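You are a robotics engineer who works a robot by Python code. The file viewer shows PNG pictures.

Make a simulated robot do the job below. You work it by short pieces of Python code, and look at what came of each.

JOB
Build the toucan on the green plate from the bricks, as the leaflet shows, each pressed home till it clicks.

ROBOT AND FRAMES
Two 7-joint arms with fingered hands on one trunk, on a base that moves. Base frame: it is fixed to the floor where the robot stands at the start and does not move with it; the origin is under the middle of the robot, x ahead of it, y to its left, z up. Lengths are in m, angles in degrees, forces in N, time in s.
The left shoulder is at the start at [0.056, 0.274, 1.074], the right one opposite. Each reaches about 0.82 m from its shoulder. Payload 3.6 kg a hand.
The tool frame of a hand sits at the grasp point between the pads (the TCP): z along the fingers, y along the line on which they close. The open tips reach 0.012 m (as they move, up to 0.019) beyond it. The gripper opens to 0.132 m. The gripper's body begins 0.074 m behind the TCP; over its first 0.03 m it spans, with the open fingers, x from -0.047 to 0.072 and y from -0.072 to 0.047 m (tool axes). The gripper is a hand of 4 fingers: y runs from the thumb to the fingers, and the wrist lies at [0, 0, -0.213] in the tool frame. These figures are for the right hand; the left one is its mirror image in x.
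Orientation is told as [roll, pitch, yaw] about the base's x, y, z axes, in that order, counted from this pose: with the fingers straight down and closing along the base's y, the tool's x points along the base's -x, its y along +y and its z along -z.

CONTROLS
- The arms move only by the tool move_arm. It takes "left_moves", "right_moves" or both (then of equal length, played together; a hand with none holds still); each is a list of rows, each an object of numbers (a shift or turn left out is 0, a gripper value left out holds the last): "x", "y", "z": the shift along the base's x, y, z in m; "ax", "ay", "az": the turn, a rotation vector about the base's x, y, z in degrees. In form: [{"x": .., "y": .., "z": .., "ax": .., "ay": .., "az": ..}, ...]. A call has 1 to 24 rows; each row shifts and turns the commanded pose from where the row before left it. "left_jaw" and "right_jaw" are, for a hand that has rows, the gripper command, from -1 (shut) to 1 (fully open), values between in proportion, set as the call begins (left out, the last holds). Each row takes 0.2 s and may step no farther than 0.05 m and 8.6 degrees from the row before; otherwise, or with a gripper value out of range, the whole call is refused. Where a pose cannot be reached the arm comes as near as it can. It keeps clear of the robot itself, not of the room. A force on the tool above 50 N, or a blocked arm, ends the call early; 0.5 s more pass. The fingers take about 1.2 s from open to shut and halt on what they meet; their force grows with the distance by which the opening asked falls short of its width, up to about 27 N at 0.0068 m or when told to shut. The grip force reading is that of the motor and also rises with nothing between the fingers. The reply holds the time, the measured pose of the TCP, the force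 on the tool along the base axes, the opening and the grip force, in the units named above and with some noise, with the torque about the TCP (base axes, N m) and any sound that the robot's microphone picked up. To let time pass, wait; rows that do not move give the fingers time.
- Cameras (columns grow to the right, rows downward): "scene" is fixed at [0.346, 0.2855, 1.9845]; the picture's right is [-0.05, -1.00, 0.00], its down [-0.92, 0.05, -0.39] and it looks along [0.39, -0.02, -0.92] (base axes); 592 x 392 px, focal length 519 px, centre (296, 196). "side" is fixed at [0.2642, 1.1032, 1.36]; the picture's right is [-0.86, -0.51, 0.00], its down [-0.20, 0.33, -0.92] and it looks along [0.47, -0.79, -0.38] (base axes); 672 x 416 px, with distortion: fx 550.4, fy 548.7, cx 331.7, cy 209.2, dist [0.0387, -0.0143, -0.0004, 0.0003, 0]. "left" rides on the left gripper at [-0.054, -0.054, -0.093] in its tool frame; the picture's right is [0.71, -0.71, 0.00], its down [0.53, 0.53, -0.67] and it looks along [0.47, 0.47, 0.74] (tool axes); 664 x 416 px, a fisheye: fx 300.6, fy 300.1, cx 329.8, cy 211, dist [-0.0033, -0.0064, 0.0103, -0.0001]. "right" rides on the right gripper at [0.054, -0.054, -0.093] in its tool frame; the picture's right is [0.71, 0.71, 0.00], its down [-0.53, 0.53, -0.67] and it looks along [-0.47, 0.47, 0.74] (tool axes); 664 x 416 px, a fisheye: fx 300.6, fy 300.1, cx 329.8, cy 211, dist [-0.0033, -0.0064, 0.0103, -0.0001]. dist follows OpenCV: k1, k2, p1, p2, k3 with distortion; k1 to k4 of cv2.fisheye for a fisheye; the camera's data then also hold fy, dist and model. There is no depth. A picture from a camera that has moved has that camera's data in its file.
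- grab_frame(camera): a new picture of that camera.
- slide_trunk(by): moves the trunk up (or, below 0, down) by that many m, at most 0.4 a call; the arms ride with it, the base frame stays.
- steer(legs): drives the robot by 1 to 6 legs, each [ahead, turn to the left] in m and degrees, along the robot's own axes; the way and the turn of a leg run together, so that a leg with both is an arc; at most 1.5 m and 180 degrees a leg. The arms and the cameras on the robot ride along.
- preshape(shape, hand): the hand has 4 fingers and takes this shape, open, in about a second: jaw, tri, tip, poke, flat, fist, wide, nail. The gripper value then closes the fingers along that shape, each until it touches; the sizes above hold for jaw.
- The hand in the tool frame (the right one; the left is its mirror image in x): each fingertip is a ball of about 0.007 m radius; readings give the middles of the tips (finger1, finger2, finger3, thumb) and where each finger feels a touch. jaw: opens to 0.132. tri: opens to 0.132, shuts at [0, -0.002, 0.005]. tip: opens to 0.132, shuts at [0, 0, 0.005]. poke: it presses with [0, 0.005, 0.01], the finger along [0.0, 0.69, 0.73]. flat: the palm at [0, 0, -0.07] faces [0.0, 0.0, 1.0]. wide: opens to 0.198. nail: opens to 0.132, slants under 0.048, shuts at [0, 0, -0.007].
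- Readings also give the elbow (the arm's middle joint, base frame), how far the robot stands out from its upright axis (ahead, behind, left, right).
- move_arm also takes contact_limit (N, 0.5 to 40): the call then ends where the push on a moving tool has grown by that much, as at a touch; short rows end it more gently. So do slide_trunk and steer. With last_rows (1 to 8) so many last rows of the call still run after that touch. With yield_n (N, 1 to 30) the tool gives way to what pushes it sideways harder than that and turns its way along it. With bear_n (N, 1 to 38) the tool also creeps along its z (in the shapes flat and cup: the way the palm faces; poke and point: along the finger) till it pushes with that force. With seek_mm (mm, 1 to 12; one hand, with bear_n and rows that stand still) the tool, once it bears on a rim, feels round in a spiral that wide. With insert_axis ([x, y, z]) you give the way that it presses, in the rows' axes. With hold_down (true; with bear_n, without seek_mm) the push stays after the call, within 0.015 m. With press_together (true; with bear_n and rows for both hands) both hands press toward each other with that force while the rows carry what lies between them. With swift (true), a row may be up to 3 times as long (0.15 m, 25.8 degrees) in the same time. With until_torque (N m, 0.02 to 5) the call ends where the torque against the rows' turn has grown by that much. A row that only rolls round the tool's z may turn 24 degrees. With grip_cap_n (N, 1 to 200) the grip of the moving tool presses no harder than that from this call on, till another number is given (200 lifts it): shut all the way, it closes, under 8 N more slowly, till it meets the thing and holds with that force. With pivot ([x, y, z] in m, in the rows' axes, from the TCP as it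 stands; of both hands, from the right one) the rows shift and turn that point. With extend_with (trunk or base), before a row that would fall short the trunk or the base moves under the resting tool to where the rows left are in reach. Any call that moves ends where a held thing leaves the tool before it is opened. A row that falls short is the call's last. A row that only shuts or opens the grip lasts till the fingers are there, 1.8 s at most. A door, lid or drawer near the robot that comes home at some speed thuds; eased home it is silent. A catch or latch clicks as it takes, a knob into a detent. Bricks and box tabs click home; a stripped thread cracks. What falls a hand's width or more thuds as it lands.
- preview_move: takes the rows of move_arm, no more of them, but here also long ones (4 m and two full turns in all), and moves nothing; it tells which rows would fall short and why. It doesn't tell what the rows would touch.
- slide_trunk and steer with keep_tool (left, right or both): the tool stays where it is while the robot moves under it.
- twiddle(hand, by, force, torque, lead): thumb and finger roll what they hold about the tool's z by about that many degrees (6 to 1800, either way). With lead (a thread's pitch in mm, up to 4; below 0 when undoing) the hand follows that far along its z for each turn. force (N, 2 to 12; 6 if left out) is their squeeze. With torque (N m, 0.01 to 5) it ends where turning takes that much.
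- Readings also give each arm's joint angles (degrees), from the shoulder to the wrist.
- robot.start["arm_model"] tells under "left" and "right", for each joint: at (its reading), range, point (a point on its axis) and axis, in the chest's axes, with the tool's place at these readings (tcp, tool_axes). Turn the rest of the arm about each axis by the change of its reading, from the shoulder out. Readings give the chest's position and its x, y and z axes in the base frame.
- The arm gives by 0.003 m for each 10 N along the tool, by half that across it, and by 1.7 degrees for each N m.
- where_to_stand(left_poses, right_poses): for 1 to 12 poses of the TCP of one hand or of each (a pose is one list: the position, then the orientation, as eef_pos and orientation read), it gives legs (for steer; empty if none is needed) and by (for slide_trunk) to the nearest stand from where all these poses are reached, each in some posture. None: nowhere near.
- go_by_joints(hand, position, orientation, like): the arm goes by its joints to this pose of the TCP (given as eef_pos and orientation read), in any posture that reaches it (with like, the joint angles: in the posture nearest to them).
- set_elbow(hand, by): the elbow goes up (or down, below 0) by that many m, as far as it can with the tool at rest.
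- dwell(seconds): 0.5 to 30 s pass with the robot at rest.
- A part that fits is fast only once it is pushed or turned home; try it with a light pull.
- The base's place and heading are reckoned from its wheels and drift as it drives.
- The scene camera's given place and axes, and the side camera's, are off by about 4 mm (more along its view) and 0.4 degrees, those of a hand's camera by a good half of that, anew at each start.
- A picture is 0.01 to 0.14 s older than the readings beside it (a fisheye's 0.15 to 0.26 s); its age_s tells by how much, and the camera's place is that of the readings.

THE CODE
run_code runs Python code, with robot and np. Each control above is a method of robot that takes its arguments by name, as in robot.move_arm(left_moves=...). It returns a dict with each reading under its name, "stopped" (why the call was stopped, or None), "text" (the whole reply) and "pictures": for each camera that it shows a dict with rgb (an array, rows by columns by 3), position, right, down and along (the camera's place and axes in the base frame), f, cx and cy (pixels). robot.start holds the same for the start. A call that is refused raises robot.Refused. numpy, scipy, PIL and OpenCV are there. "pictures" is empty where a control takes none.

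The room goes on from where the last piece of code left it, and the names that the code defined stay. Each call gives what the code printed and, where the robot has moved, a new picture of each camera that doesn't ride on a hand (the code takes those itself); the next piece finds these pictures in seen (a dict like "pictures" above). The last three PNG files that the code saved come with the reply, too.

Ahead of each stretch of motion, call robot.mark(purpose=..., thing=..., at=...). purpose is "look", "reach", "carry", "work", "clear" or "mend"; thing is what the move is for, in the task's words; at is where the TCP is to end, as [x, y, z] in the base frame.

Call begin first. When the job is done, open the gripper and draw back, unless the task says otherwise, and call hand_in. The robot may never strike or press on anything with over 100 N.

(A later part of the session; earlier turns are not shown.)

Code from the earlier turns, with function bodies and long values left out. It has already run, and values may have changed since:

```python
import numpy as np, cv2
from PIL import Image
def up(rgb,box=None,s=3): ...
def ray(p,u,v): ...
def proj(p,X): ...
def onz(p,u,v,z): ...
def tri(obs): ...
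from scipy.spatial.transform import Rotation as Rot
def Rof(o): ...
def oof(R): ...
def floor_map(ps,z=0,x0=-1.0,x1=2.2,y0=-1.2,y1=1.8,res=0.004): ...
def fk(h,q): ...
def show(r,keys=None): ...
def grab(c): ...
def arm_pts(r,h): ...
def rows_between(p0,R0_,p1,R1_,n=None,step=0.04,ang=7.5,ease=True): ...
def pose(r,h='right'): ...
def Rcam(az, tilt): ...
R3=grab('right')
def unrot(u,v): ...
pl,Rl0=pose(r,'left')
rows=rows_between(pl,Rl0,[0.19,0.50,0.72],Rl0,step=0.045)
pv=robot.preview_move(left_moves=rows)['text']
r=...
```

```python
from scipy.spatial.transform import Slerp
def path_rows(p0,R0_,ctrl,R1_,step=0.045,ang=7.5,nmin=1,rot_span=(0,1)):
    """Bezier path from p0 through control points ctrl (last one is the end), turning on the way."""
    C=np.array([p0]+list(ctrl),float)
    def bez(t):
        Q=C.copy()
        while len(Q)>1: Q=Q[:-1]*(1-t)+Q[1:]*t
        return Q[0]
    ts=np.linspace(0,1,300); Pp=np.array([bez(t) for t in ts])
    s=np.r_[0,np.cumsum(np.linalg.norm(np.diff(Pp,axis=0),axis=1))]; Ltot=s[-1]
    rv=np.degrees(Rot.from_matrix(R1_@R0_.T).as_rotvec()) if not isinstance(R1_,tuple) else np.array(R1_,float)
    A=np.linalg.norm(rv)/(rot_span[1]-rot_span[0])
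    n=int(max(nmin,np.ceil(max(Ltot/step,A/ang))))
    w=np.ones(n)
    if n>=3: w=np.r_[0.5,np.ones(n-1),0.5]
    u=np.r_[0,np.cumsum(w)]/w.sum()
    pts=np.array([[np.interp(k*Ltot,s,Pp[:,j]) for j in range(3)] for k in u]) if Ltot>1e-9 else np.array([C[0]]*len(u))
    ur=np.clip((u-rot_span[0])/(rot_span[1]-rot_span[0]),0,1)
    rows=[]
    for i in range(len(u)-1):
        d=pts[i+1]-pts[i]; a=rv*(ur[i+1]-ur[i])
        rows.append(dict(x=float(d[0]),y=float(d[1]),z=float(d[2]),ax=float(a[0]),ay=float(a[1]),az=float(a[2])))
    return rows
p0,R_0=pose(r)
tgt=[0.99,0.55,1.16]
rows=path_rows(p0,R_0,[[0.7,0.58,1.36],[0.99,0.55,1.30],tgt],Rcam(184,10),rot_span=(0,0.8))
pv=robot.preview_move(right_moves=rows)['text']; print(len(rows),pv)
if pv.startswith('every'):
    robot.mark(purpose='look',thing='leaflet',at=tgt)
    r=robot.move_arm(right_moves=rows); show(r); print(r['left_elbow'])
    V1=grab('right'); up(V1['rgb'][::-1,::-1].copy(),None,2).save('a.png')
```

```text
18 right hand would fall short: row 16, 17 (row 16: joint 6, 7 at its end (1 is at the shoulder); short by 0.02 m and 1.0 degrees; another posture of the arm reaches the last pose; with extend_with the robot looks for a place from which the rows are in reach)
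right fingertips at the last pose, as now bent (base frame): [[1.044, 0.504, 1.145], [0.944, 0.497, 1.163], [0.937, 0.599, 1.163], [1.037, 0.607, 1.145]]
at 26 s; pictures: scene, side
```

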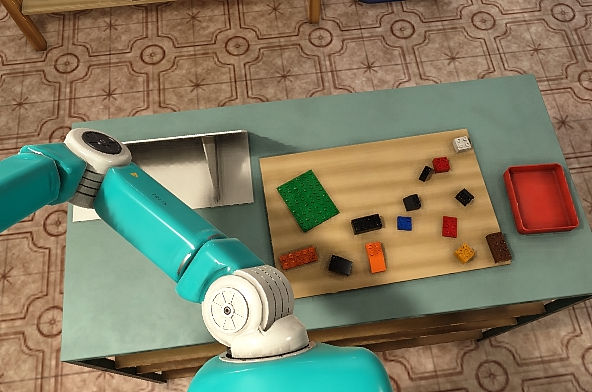

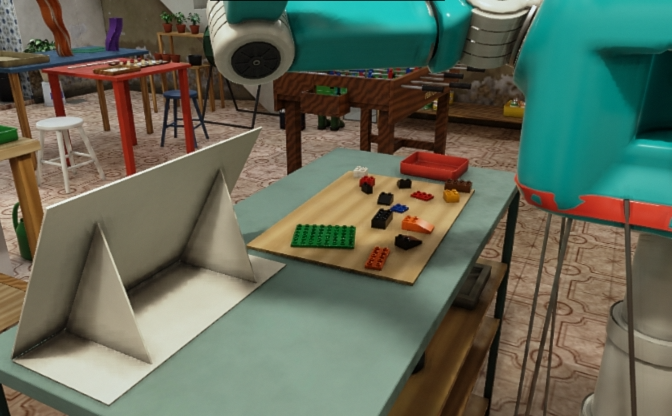

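```python
for az,tilt,tgt in [(174,8,[0.99,0.55,1.16]),(170,8,[0.99,0.55,1.16]),(166,8,[0.99,0.55,1.16]),(160,8,[0.99,0.53,1.16])]:
    rows=path_rows(p0,R_0,[[0.7,0.58,1.36],[0.97,0.55,1.26],tgt],Rcam(az,tilt),rot_span=(0,0.8))
    pv=robot.preview_move(right_moves=rows)['text']; print(az,len(rows),pv)
    if pv.startswith('every'): break
if pv.startswith('every'):
    robot.mark(purpose='look',thing='leaflet',at=tgt)
    r=robot.move_arm(right_moves=rows); show(r); print(r['left_elbow'])
    V1=grab('right'); up(V1['rgb'][::-1,::-1].copy(),None,2).save('a.png')
```

```text
174 17 right hand would fall short: row 16 (row 16: joint 7 at its end (1 is at the shoulder); short by 0.007 m and 0.0 degrees; another posture of the arm reaches the last pose; with extend_with the robot looks for a place from which the rows are in reach)
right fingertips at the last pose, as now bent (base frame): [[1.036, 0.496, 1.146], [0.935, 0.506, 1.161], [0.946, 0.608, 1.161], [1.047, 0.598, 1.146]]
170 17 every row is in reach
right fingertips at the last pose, as now bent (base frame): [[1.032, 0.493, 1.146], [0.932, 0.51, 1.161], [0.95, 0.611, 1.161], [1.05, 0.594, 1.146]]
time: 30.4
right_eef_pos: [0.9907, 0.5525, 1.1592]
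right_orientation: [5.7, -5.8, 124.7]
right_ft_force: [0.2, 0.1, -0.8]
right_moment: [0.02, 0.04, 0.01]
right_width: 0.1321
right_grasp_force: 0.1
right_shape: jaw
right_fingertips: [[0.0723, 0.0001, 0.0046], [-0.0009, 0.0722, 0.0052], [-0.0714, -0.0002, 0.0042], [0.0002, -0.073, 0.0045]]
right_joint angles: [41.8, 108.8, -68.1, 50.1, 127.6, -87.8, -170.8]
right_elbow: [0.7988, 0.3618, 1.3946]
right joints allow a turn about the tool's z of: [340.0, 0.0]
trunk travel left (down, up): [-0.576, 0.099]
robot x, y, heading: [0.2188, 0.2871, 91.9]
stands out: [0.488, 0.256, 0.531, 0.898]
chest position: [0.2192, 0.2879, 1.2986]
chest axes: [[-0.0335, 0.9994, -0.0032], [-0.9994, -0.0335, 0.0001], [0.0, 0.0032, 1.0]]
stops so far: 2
[-0.2507, 0.5308, 1.1876]
at 30 s; pictures: scene, side, a.png
```

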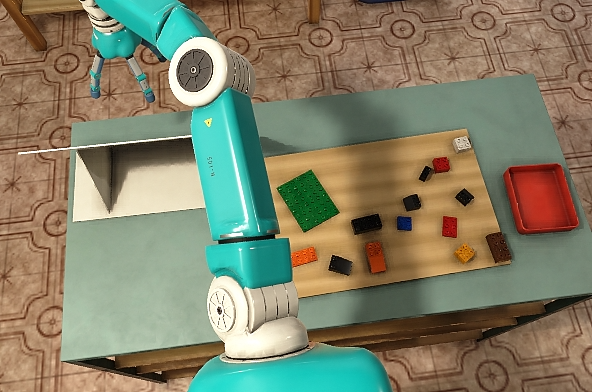

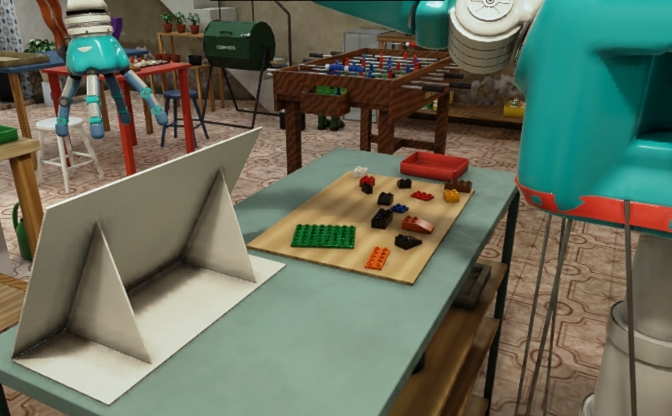

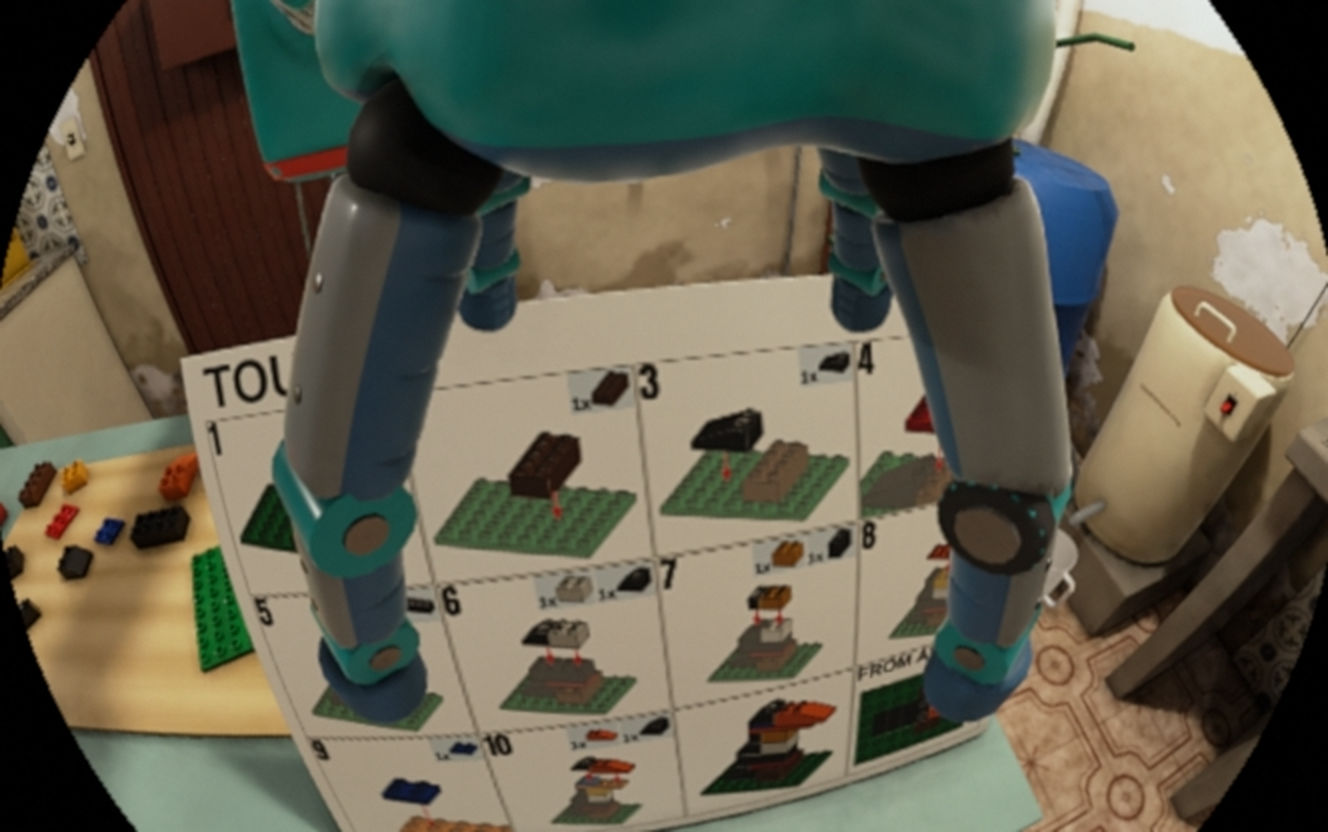

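```python
def grabavg(c,n=4):
    ps=[grab(c) for i in range(n)]
    p=dict(ps[-1]); p['rgb']=np.clip(np.mean([q['rgb'].astype(float) for q in ps],0)+0.5,0,255).astype(np.uint8)
    for k in ['position','right','down','along']:
        p[k]=np.mean([q[k] for q in ps],0)
    return p
V1=grabavg('right',6)
TL=np.array([0.8529,0.3549,1.123]);TR=np.array([0.8225,0.7807,1.125]);BR=np.array([0.9661,0.7869,0.8717])
eu=TR-TL; Wl=np.linalg.norm(eu); eu/=Wl; eu[2]=0
ev=BR-TR; ev-=eu*(ev@eu); Hl=np.linalg.norm(ev); ev/=Hl; nl=np.cross(ev,eu)
print(Wl,Hl,eu,ev,nl)
from scipy.optimize import least_squares
obs=[(TL,unrot(183,357)),(TL+eu*Wl+ev*Hl,unrot(984,737))]
def leafT(x):
    R=Rot.from_rotvec([0,0,x[2]]).as_matrix(); c=np.array([0.9,0.57,0])
    return R,c-R@c+[x[0],x[1],0]
def res(x):
    R,t=leafT(x); return np.concatenate([proj(V1,R@X+t)[0]-uv for X,uv in obs])
s=least_squares(res,[0,0,0]); print(s.x,res(s.x))
RL,tL=leafT(s.x); TLo=RL@TL+tL; euo=RL@eu; evo=RL@ev; nlo=RL@nl
def rect(p,u0=-0.01,u1=0.44,v0=-0.01,v1=0.31,res=0.0003,interp=cv2.INTER_LANCZOS4):
    U,V=np.meshgrid(np.arange(u0,u1,res),np.arange(v0,v1,res))
    X=TLo+U[...,None]*euo+V[...,None]*evo
    uv=proj(p,X.reshape(-1,3)).reshape(U.shape+(2,)).astype(np.float32)
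    return cv2.remap(p['rgb'],uv[...,0]-0.5,uv[...,1]-0.5,interp)
def gain(im,g=0.75,k=1.15): return (np.clip((im/255.*k)**g,0,1)*255).astype(np.uint8)
Image.fromarray(gain(rect(V1))).save('a.png')
```

```text
0.4268885100351144 0.29121118100267457 [-0.0712  0.9975  0.    ] [ 0.4921  0.0351 -0.8698] [0.8676 0.0619 0.4934]
[ 0.0251 -0.0167 -0.0938] [ 2.8383  3.0889 -2.7097  0.2422]
at 30 s; pictures: a.png
```

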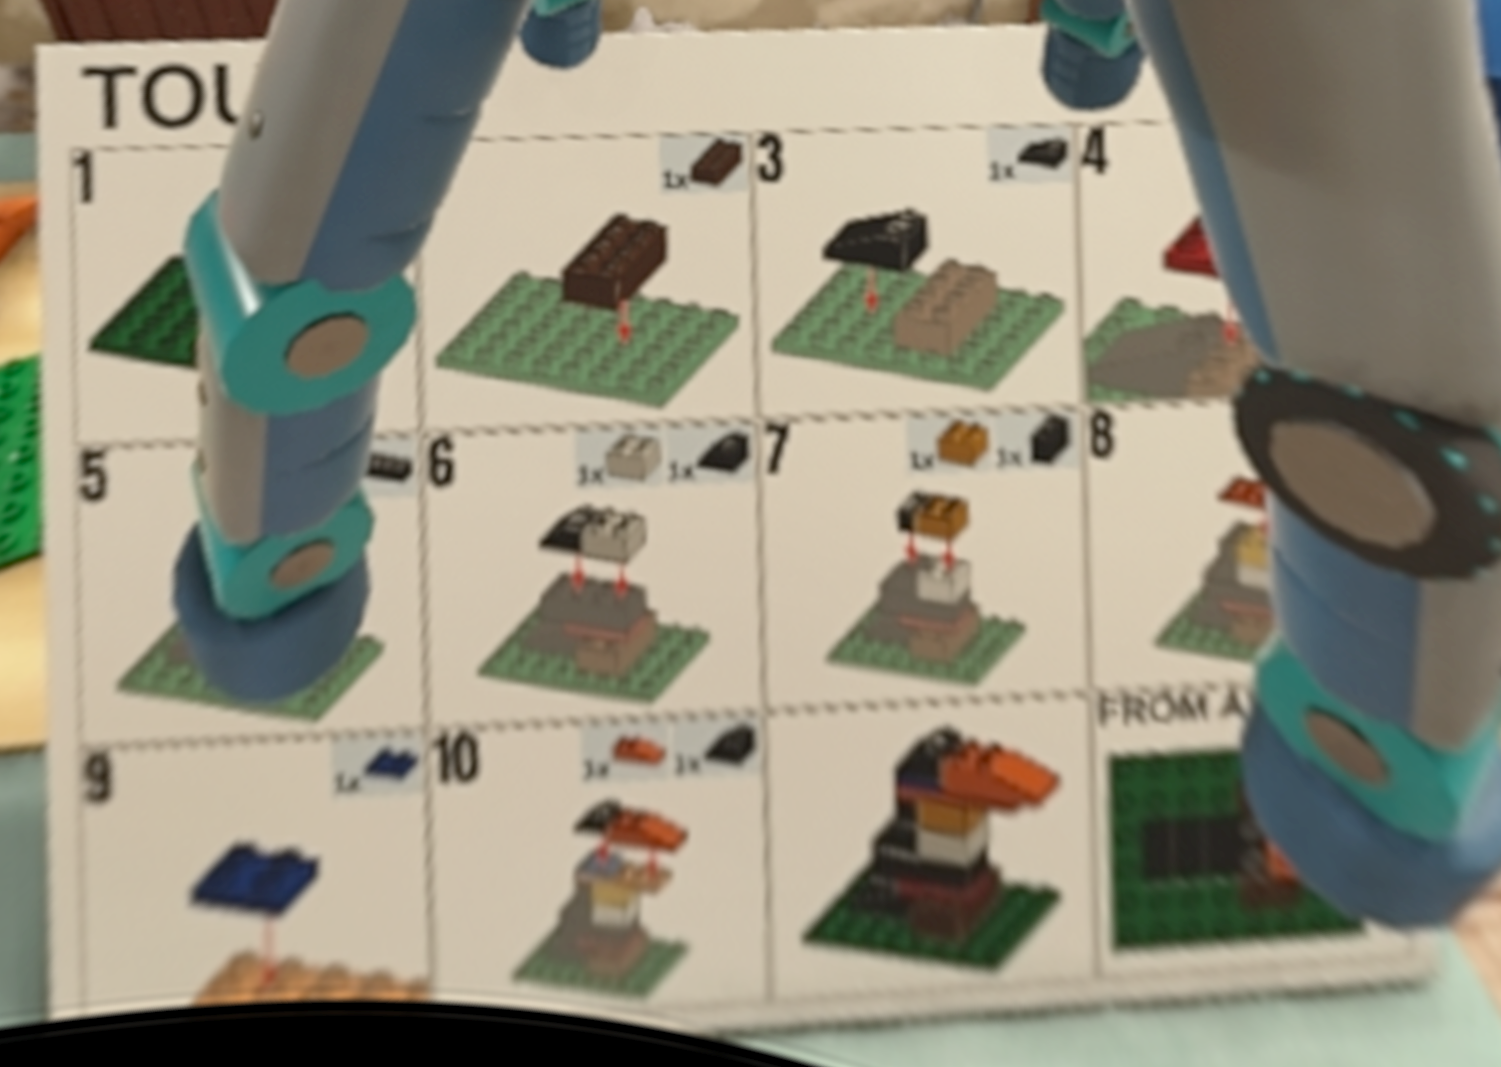

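```python
G=[((0,0),(205,422)),((2,0),(638,364)),((3,0),(856,342)),((0,1),(250,598)),((1,1),(437,585)),((2,1),(655,556)),((3,1),(857,521)),((0,2),(308,738)),((1,2),(480,733)),((2,2),(673,711)),((3,2),(853,671)),((2,3),(687,815)),((3,3),(847,776))]
def res(x):
    R,t=leafT(x); t=t+[0,0,x[6]]; u0,v0,dv=x[3:6]; du=(Wl-2*u0)/4
    o=[proj(V1,R@(TL+eu*(u0+c*du)+ev*(v0+k*dv))+t)[0]-unrot(*uv) for (c,k),uv in G]
    o+=[proj(V1,R@X+t)[0]-uv for X,uv in obs]
    return np.r_[np.concatenate(o),x[6]/0.004]
s=least_squares(res,[0,0,0,0.008,0.03,0.085,0]); print(s.x,np.round(res(s.x),1))
RL,tL=leafT(s.x); tL=tL+[0,0,s.x[6]]; TLo=RL@TL+tL; euo=RL@eu; evo=RL@ev; nlo=RL@nl
print(TLo,nlo)
def clear_leaf(p,R):
    pts=[p+R@np.array(t) for t in [[.073,0,.005],[0,.073,.005],[-.073,0,.005],[0,-.073,.005]]]
    return min((q-TLo)@nlo for q in pts)-0.008
def campos(p,R): return np.array(p)+R@np.array([0.054,-0.054,-0.093])
views=[([0.985,0.60,1.11],150,6),([1.015,0.58,1.02],155,0),([1.035,0.46,1.02],160,0),([1.04,0.32,1.04],150,2)]
p0,R_0=pose(r); allrows=[]
for t,az,tilt in views:
    Rv=Rcam(az,tilt)
    allrows+=[dict(zip(['x','y','z','ax','ay','az'],map(float,np.r_[np.array(t)-p0,np.degrees(Rot.from_matrix(Rv@R_0.T).as_rotvec())])))]
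    p0,R_0=np.array(t),Rv
    print(t,'clear',round(clear_leaf(p0,Rv),3),'cam dist',round((campos(t,Rv)-TLo)@nlo,3),'reach',np.linalg.norm(p0-0.213*Rv[:,2]-[0.497,0.334,1.311]))
print(robot.preview_move(right_moves=allrows)['text'])
Image.fromarray(gain(rect(V1))).save('a.png')
```

```text
[ 0.0238 -0.0119 -0.0614  0.0112  0.0276  0.0882 -0.0041] [-1.   1.3  1.1 -0.3 -0.8 -0.5 -0.9  1.9  0.5  0.2 -0.2 -1.9 -1.7 -1.7  0.4  1.9  0.9  0.4  0.5  0.4 -0.6  0.2  1.2 -0.8  1.3 -1.3  1.5 -3.4 -3.5  6.  -1. ]
[0.8636 0.3463 1.1189] [0.8698 0.0086 0.4934]
[0.985, 0.6, 1.11] clear 0.034 cam dist 0.209 reach 0.567811246059635
[1.015, 0.58, 1.02] clear 0.015 cam dist 0.191 reach 0.5787261874150847
[1.035, 0.46, 1.02] clear 0.033 cam dist 0.209 reach 0.5580358411428427
[1.04, 0.32, 1.04] clear 0.043 cam dist 0.218 reach 0.5527881308284535
every row is in reach
right fingertips at the last pose, as now bent (base frame): [[1.059, 0.25, 1.033], [0.971, 0.3, 1.036], [1.022, 0.389, 1.036], [1.111, 0.338, 1.033]]
at 30 s; pictures: scene, side, a.png
```

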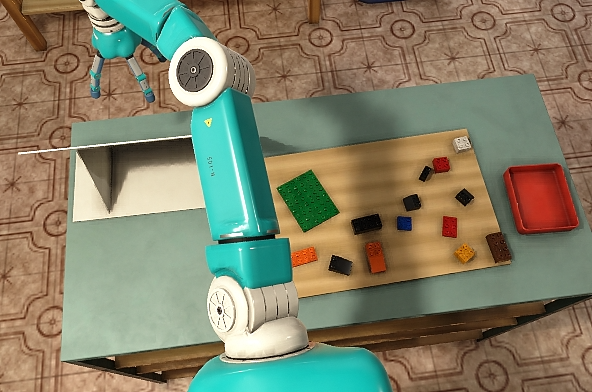

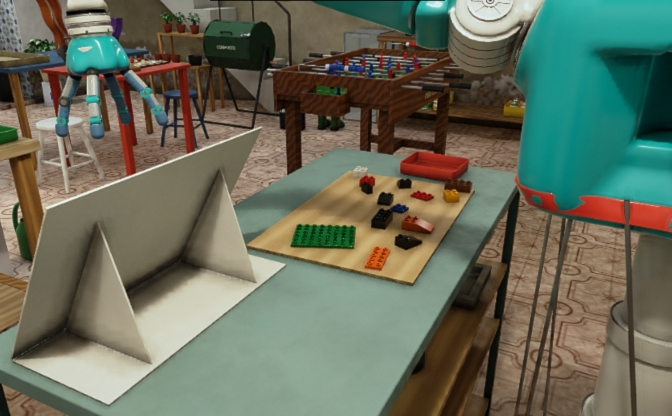

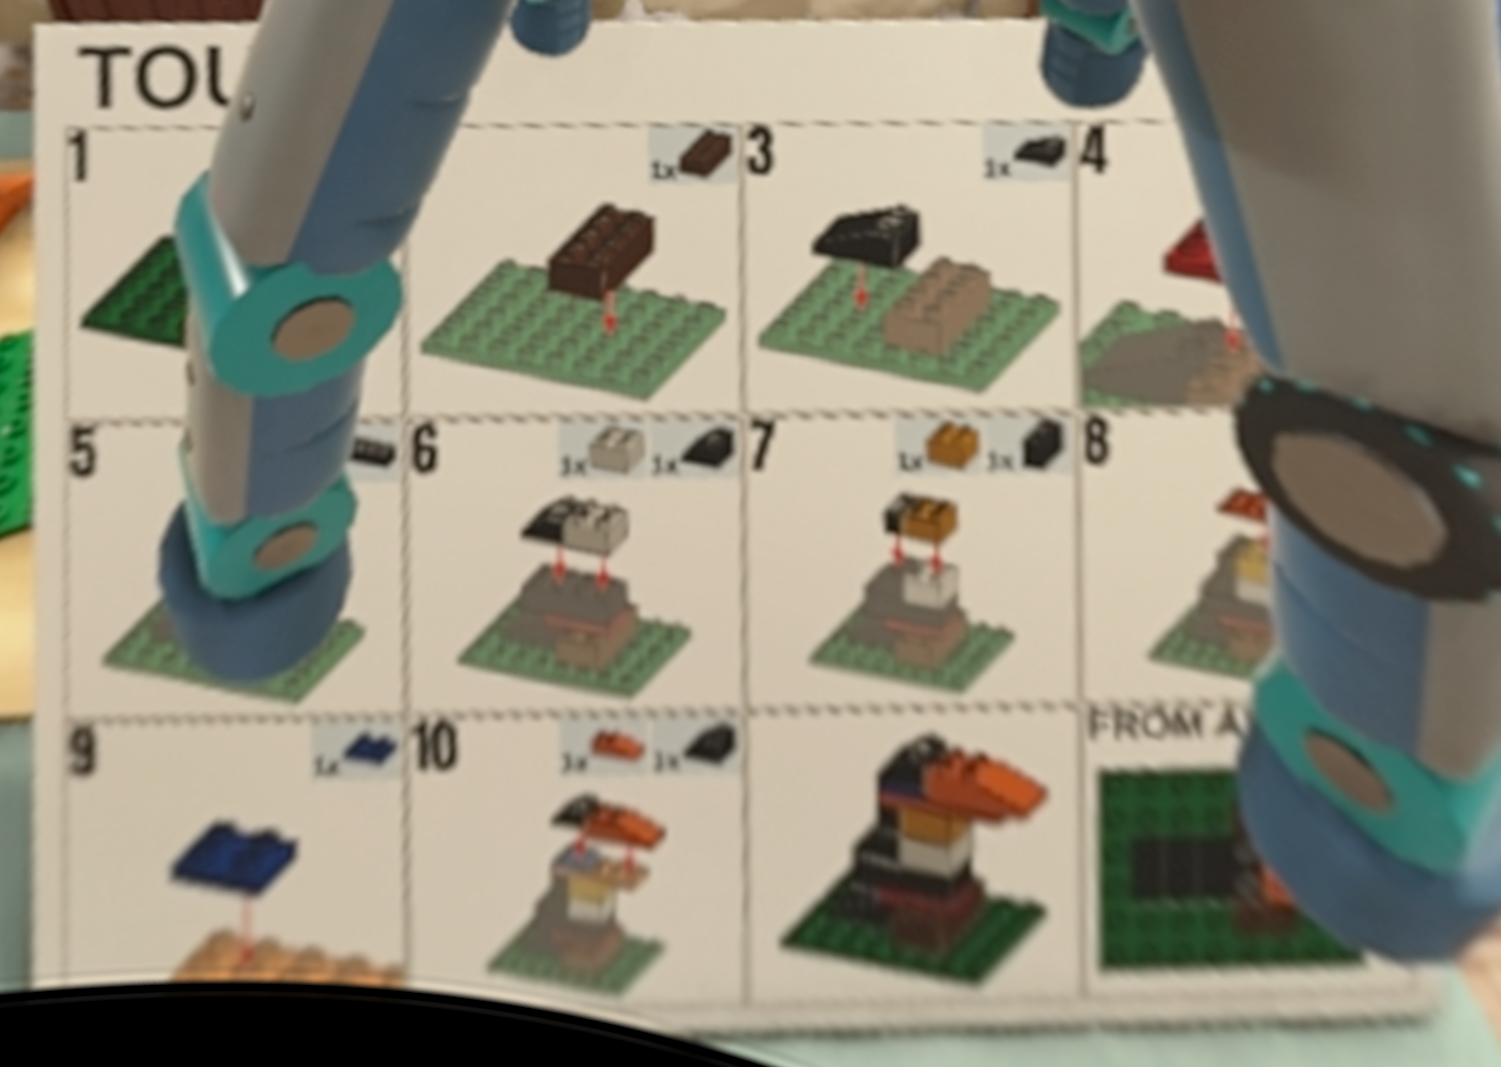

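```python
CAMP=np.array([0.054,-0.054,-0.093])
Rt=Rof(r['right_orientation'])
CAMR=Rt.T@np.stack([V1['right'],V1['down'],V1['along']],1); print(CAMR, Rt.T@(V1['position']-r['right_eef_pos']))
def fakecam(p,R):
    q={k:V1[k] for k in ['f','fy','cx','cy','dist','model']}; M=R@CAMR
    q.update(position=np.array(p)+R@CAMP,right=M[:,0],down=M[:,1],along=M[:,2]); return q
u0,v0,dv=s.x[3:6]; du=(Wl-2*u0)/4
views=[([1.0,0.60,1.11],148,6),([1.035,0.55,1.025],150,0),([1.045,0.43,1.02],160,0),([1.04,0.30,1.05],152,0)]
tiles=[]
for t,az,tilt in views:
    Rv=Rcam(az,tilt); q=fakecam(t,Rv); im=(V1['rgb']*0.6).astype(np.uint8).copy()
    for c in range(4):
        for k in range(3):
            cs=[TLo+euo*(u0+(c+a)*du)+evo*(v0+(k+b)*dv) for a,b in [(0,0),(1,0),(1,1),(0,1)]]
            cv2.polylines(im,[proj(q,cs).astype(np.int32)],True,(255,255,0),1)
    tiles.append(im[::-1,::-1]); print(round(clear_leaf(np.array(t),Rv),3))
Image.fromarray(np.vstack([np.hstack(tiles[:2]),np.hstack(tiles[2:])])).save('a.png')
```

```text
[[ 0.7082 -0.5242 -0.4729]
 [ 0.7061  0.5265  0.4736]
 [ 0.0007 -0.6693  0.7429]] [ 0.0528 -0.0532 -0.0922]
0.046
0.033
0.041
0.048
at 30 s; pictures: a.png
```

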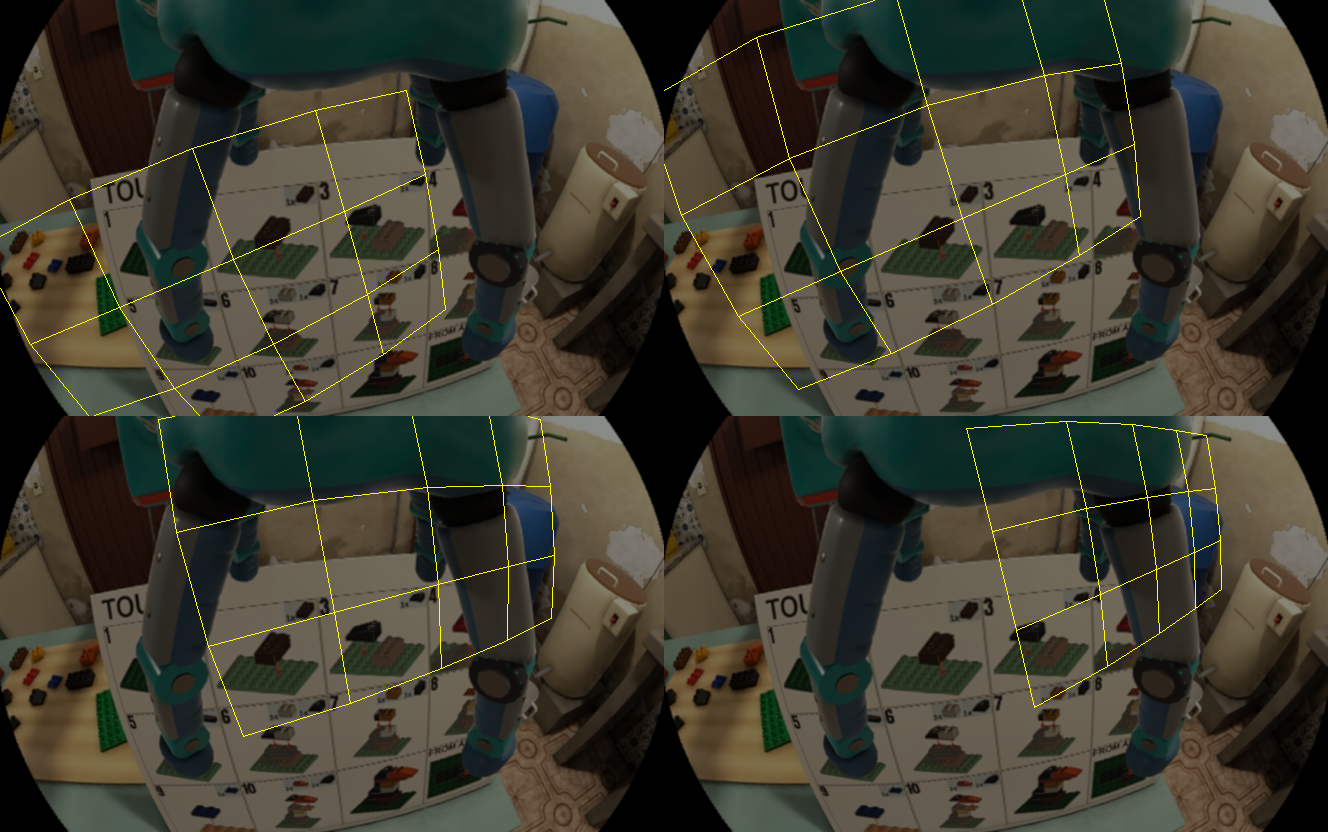

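```python
def go(tgt,R1_,via=(),jaw=None,h='right',check=True,**kw):
    global r
    p0,R_0=pose(r,h)
    pk={k:kw.pop(k) for k in list(kw) if k in('step','ang','nmin','rot_span')}
    rows=path_rows(p0,R_0,list(via)+[tgt],R1_,**pk)
    if check:
        pv=robot.preview_move(**{h+'_moves':rows})['text']
        if not pv.startswith('every'):
            print('NOT MOVED',pv); return False
    a={h+'_moves':rows}
    if jaw is not None: a[h+'_jaw']=jaw
    r=robot.move_arm(**a,**kw)
    brief(r); return r['stopped'] is None
def brief(r):
    ks=['time','right_eef_pos','right_orientation','right_ft_force','right_moment','right_width','right_grasp_force','right_joint angles','right_elbow']
    print(' | '.join('%s %s'%(k.replace('right_',''),r[k]) for k in ks if k in r))
    std=('time','left_','right_eef','right_ori','right_ft','right_mom','right_width','right_grasp_force','right_shape','right_fingertips','right_joint angles','right_elbow','trunk travel','robot x','stands out','chest','stops so far','left joints')
    for l in r['text'].split('\n'):
        if not l.startswith(std): print('   >>',l)
robot.mark(purpose='look',thing='leaflet',at=[1.0,0.60,1.11])
go([1.0,0.60,1.11],Rcam(148,6))
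V2=grabavg('right',6)
Image.fromarray(gain(rect(V2,0.19,0.44,0.0,0.31,0.00022))).save('a.png')
Image.fromarray(gain(rect(V2,-0.01,0.2,-0.01,0.31,0.0003))).save('b.png')
```

```text
time 31.7 | eef_pos [0.9999, 0.5988, 1.1106] | orientation [4.5, -4.1, 102.8] | ft_force [0.1, -0.2, -0.3] | moment [0.03, 0.0, -0.01] | width 0.1321 | grasp_force 0.0 | joint angles [43.5, 98.8, -67.5, 42.5, 122.7, -83.1, -148.0] | elbow [0.8005, 0.3998, 1.3513]
   >> right joints allow a turn about the tool's z of: [320.0, -20.0]
at 32 s; pictures: scene, side, a.png, b.png
```

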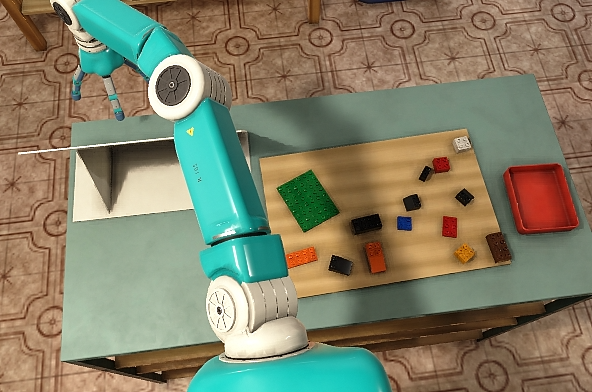

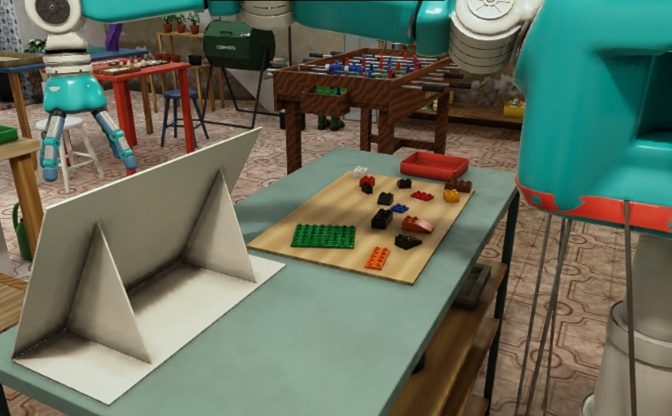

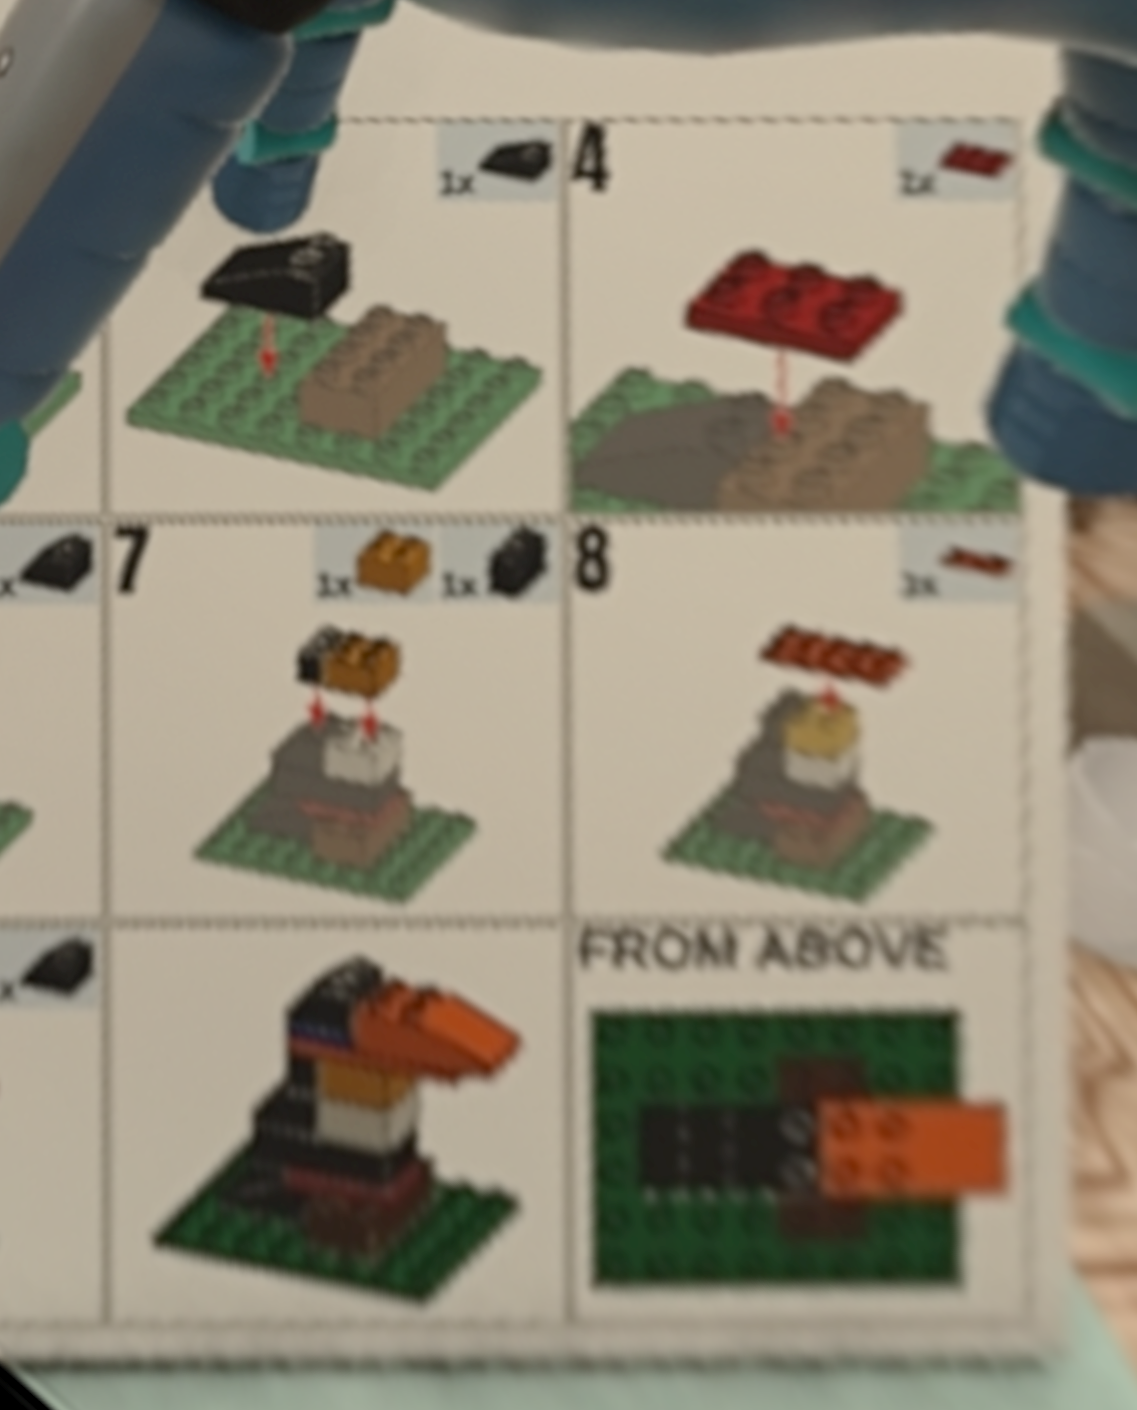

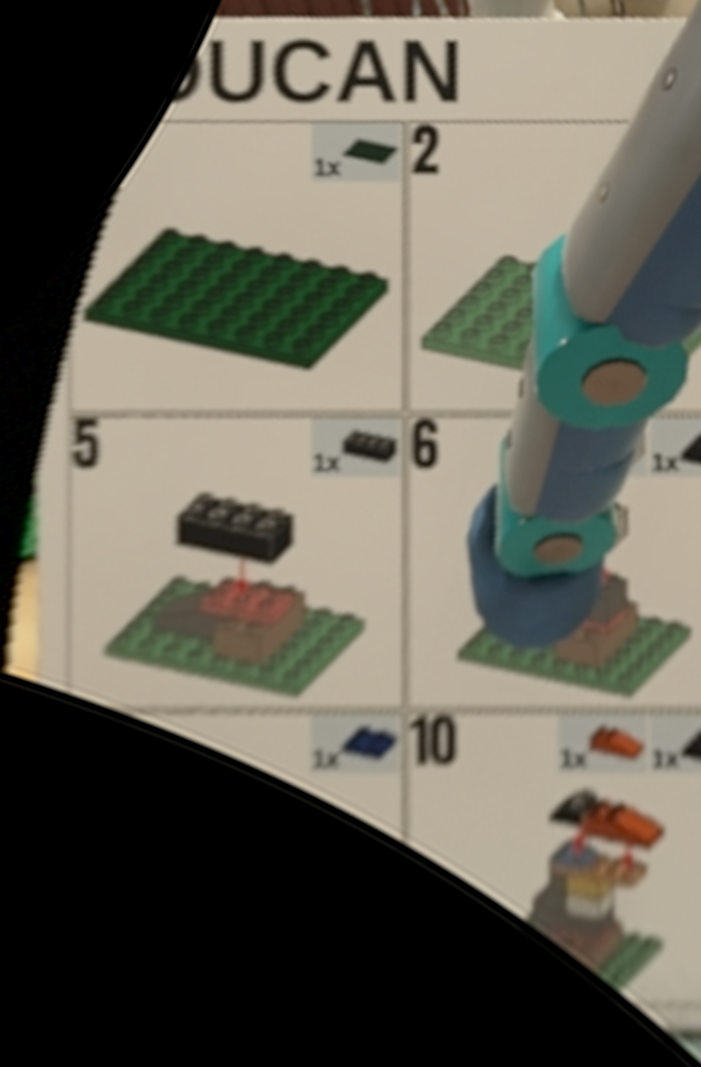

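```python
robot.mark(purpose='look',thing='leaflet',at=[1.045,0.45,1.025])
go([1.045,0.45,1.025],Rcam(160,0),via=[[1.04,0.54,1.06]])
V3=grabavg('right',6)
Image.fromarray(gain(rect(V3,0.0,0.33,0.11,0.305,0.00022))).save('a.png')
up(V3['rgb'][::-1,::-1].copy(),None,2).save('b.png')
```

```text
time 34.1 | eef_pos [1.0445, 0.4505, 1.0245] | orientation [-0.4, 0.0, 115.3] | ft_force [0.3, -0.3, 0.4] | moment [0.03, 0.03, 0.01] | width 0.1321 | grasp_force 0.0 | joint angles [-30.1, 102.9, -22.7, 51.7, 138.0, -62.3, -172.8] | elbow [0.8087, 0.3234, 1.3517]
   >> right joints allow a turn about the tool's z of: [350.0, 0.0]
at 34 s; pictures: scene, side, a.png, b.png
```

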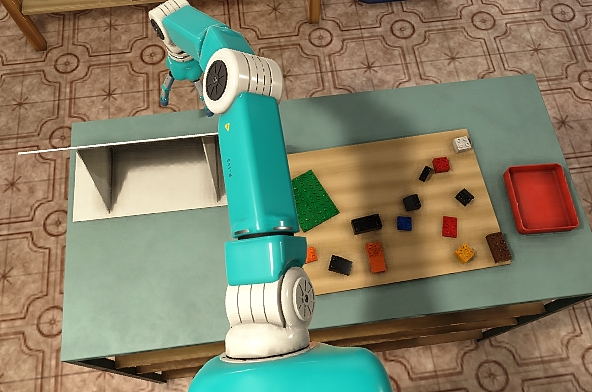

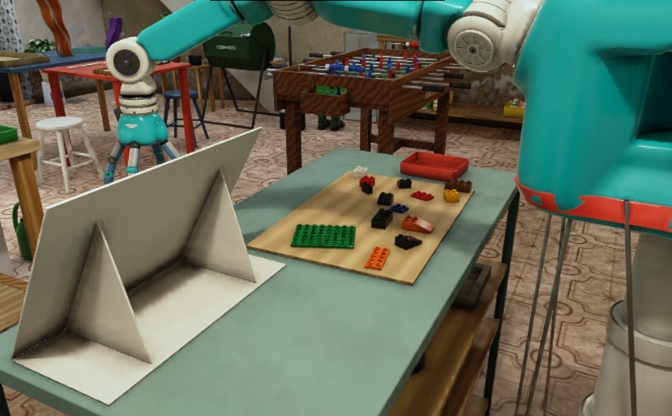

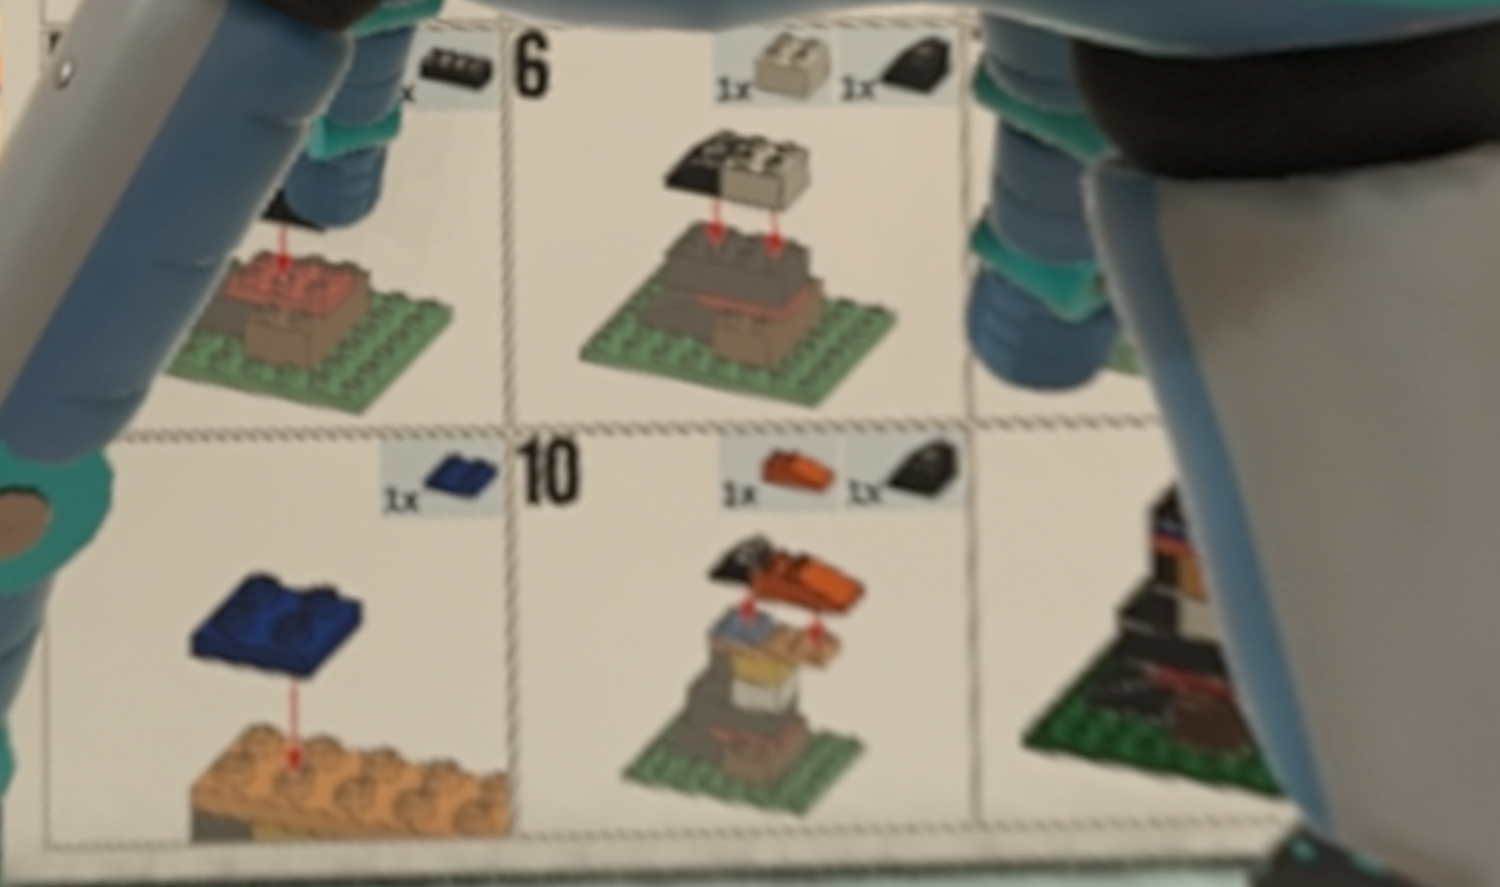

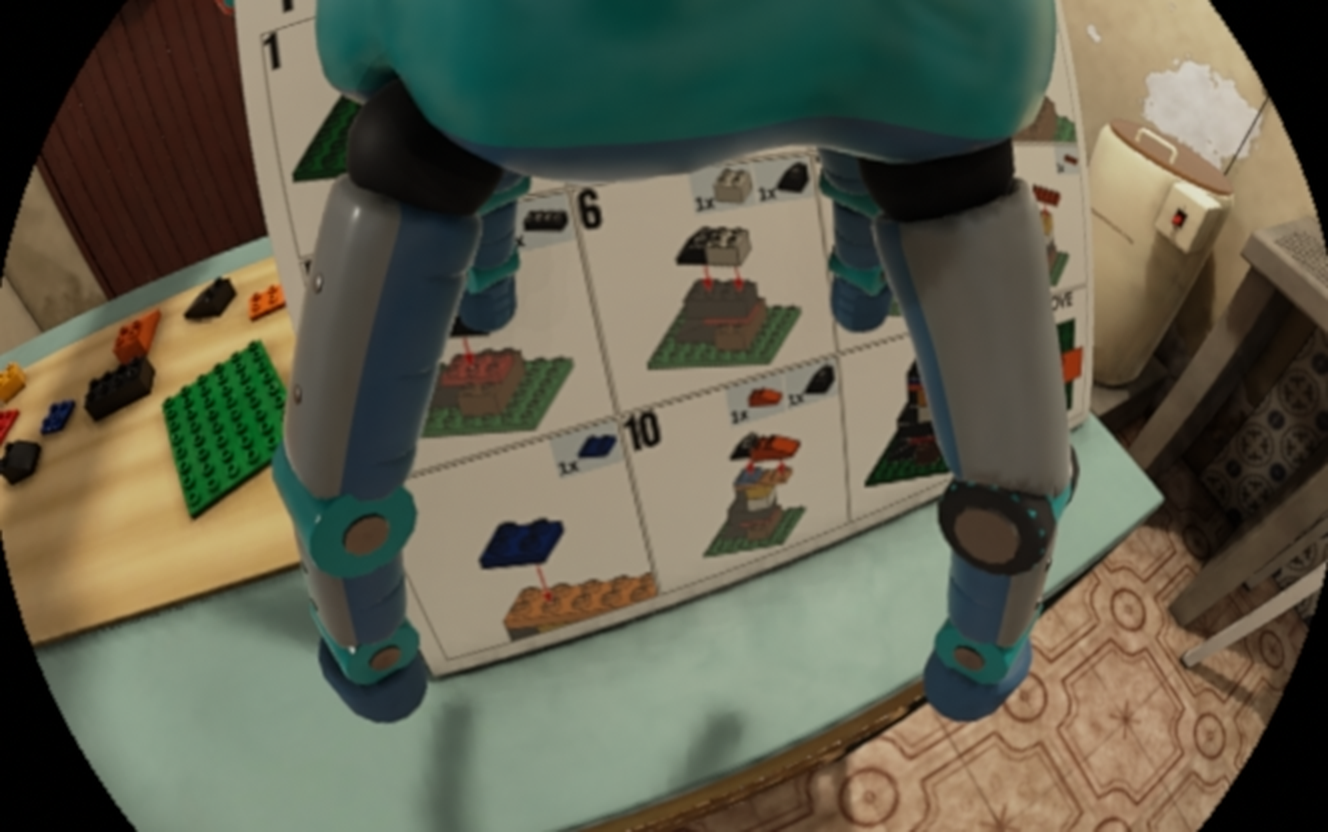

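```python
robot.mark(purpose='reach',thing='brown brick',at=[0.76,0.20,1.02])
def snap(n=4):
    p=grabavg('right',n); p['tcp']=np.array(r['right_eef_pos']); p['R']=Rof(r['right_orientation']); return p
ok=go([0.93,0.18,1.02],Rcam(130,0),via=[[1.07,0.28,1.035],[1.03,0.18,1.025]])
if ok:
    W1=snap()
    ok=go([0.76,0.20,1.01],Rcam(82,0))
    W2=snap()
    up(W1['rgb'][::-1,::-1].copy(),None,2).save('a.png');up(W2['rgb'][::-1,::-1].copy(),None,2).save('b.png')
```

```text
time 36.9 | eef_pos [0.9312, 0.1803, 1.0205] | orientation [0.3, -0.1, 85.2] | ft_force [-0.3, -0.7, -0.4] | moment [-0.01, -0.01, -0.01] | width 0.1321 | grasp_force 0.0 | joint angles [-65.0, 37.5, 66.4, 92.6, 74.5, -92.9, -143.5] | elbow [0.6697, 0.0495, 1.2277]
   >> right joints allow a turn about the tool's z of: [320.0, -30.0]
time 38.9 | eef_pos [0.7602, 0.1993, 1.0091] | orientation [-0.3, -0.1, 36.5] | ft_force [0.1, -0.2, -0.3] | moment [-0.06, -0.02, 0.01] | width 0.1321 | grasp_force 0.2 | joint angles [-62.6, 8.9, 69.2, 133.1, 64.8, -105.1, -83.7] | elbow [0.5348, 0.0254, 1.1602]
   >> right joints allow a turn about the tool's z of: [260.0, -90.0]
at 39 s; pictures: scene, side, a.png, b.png
```

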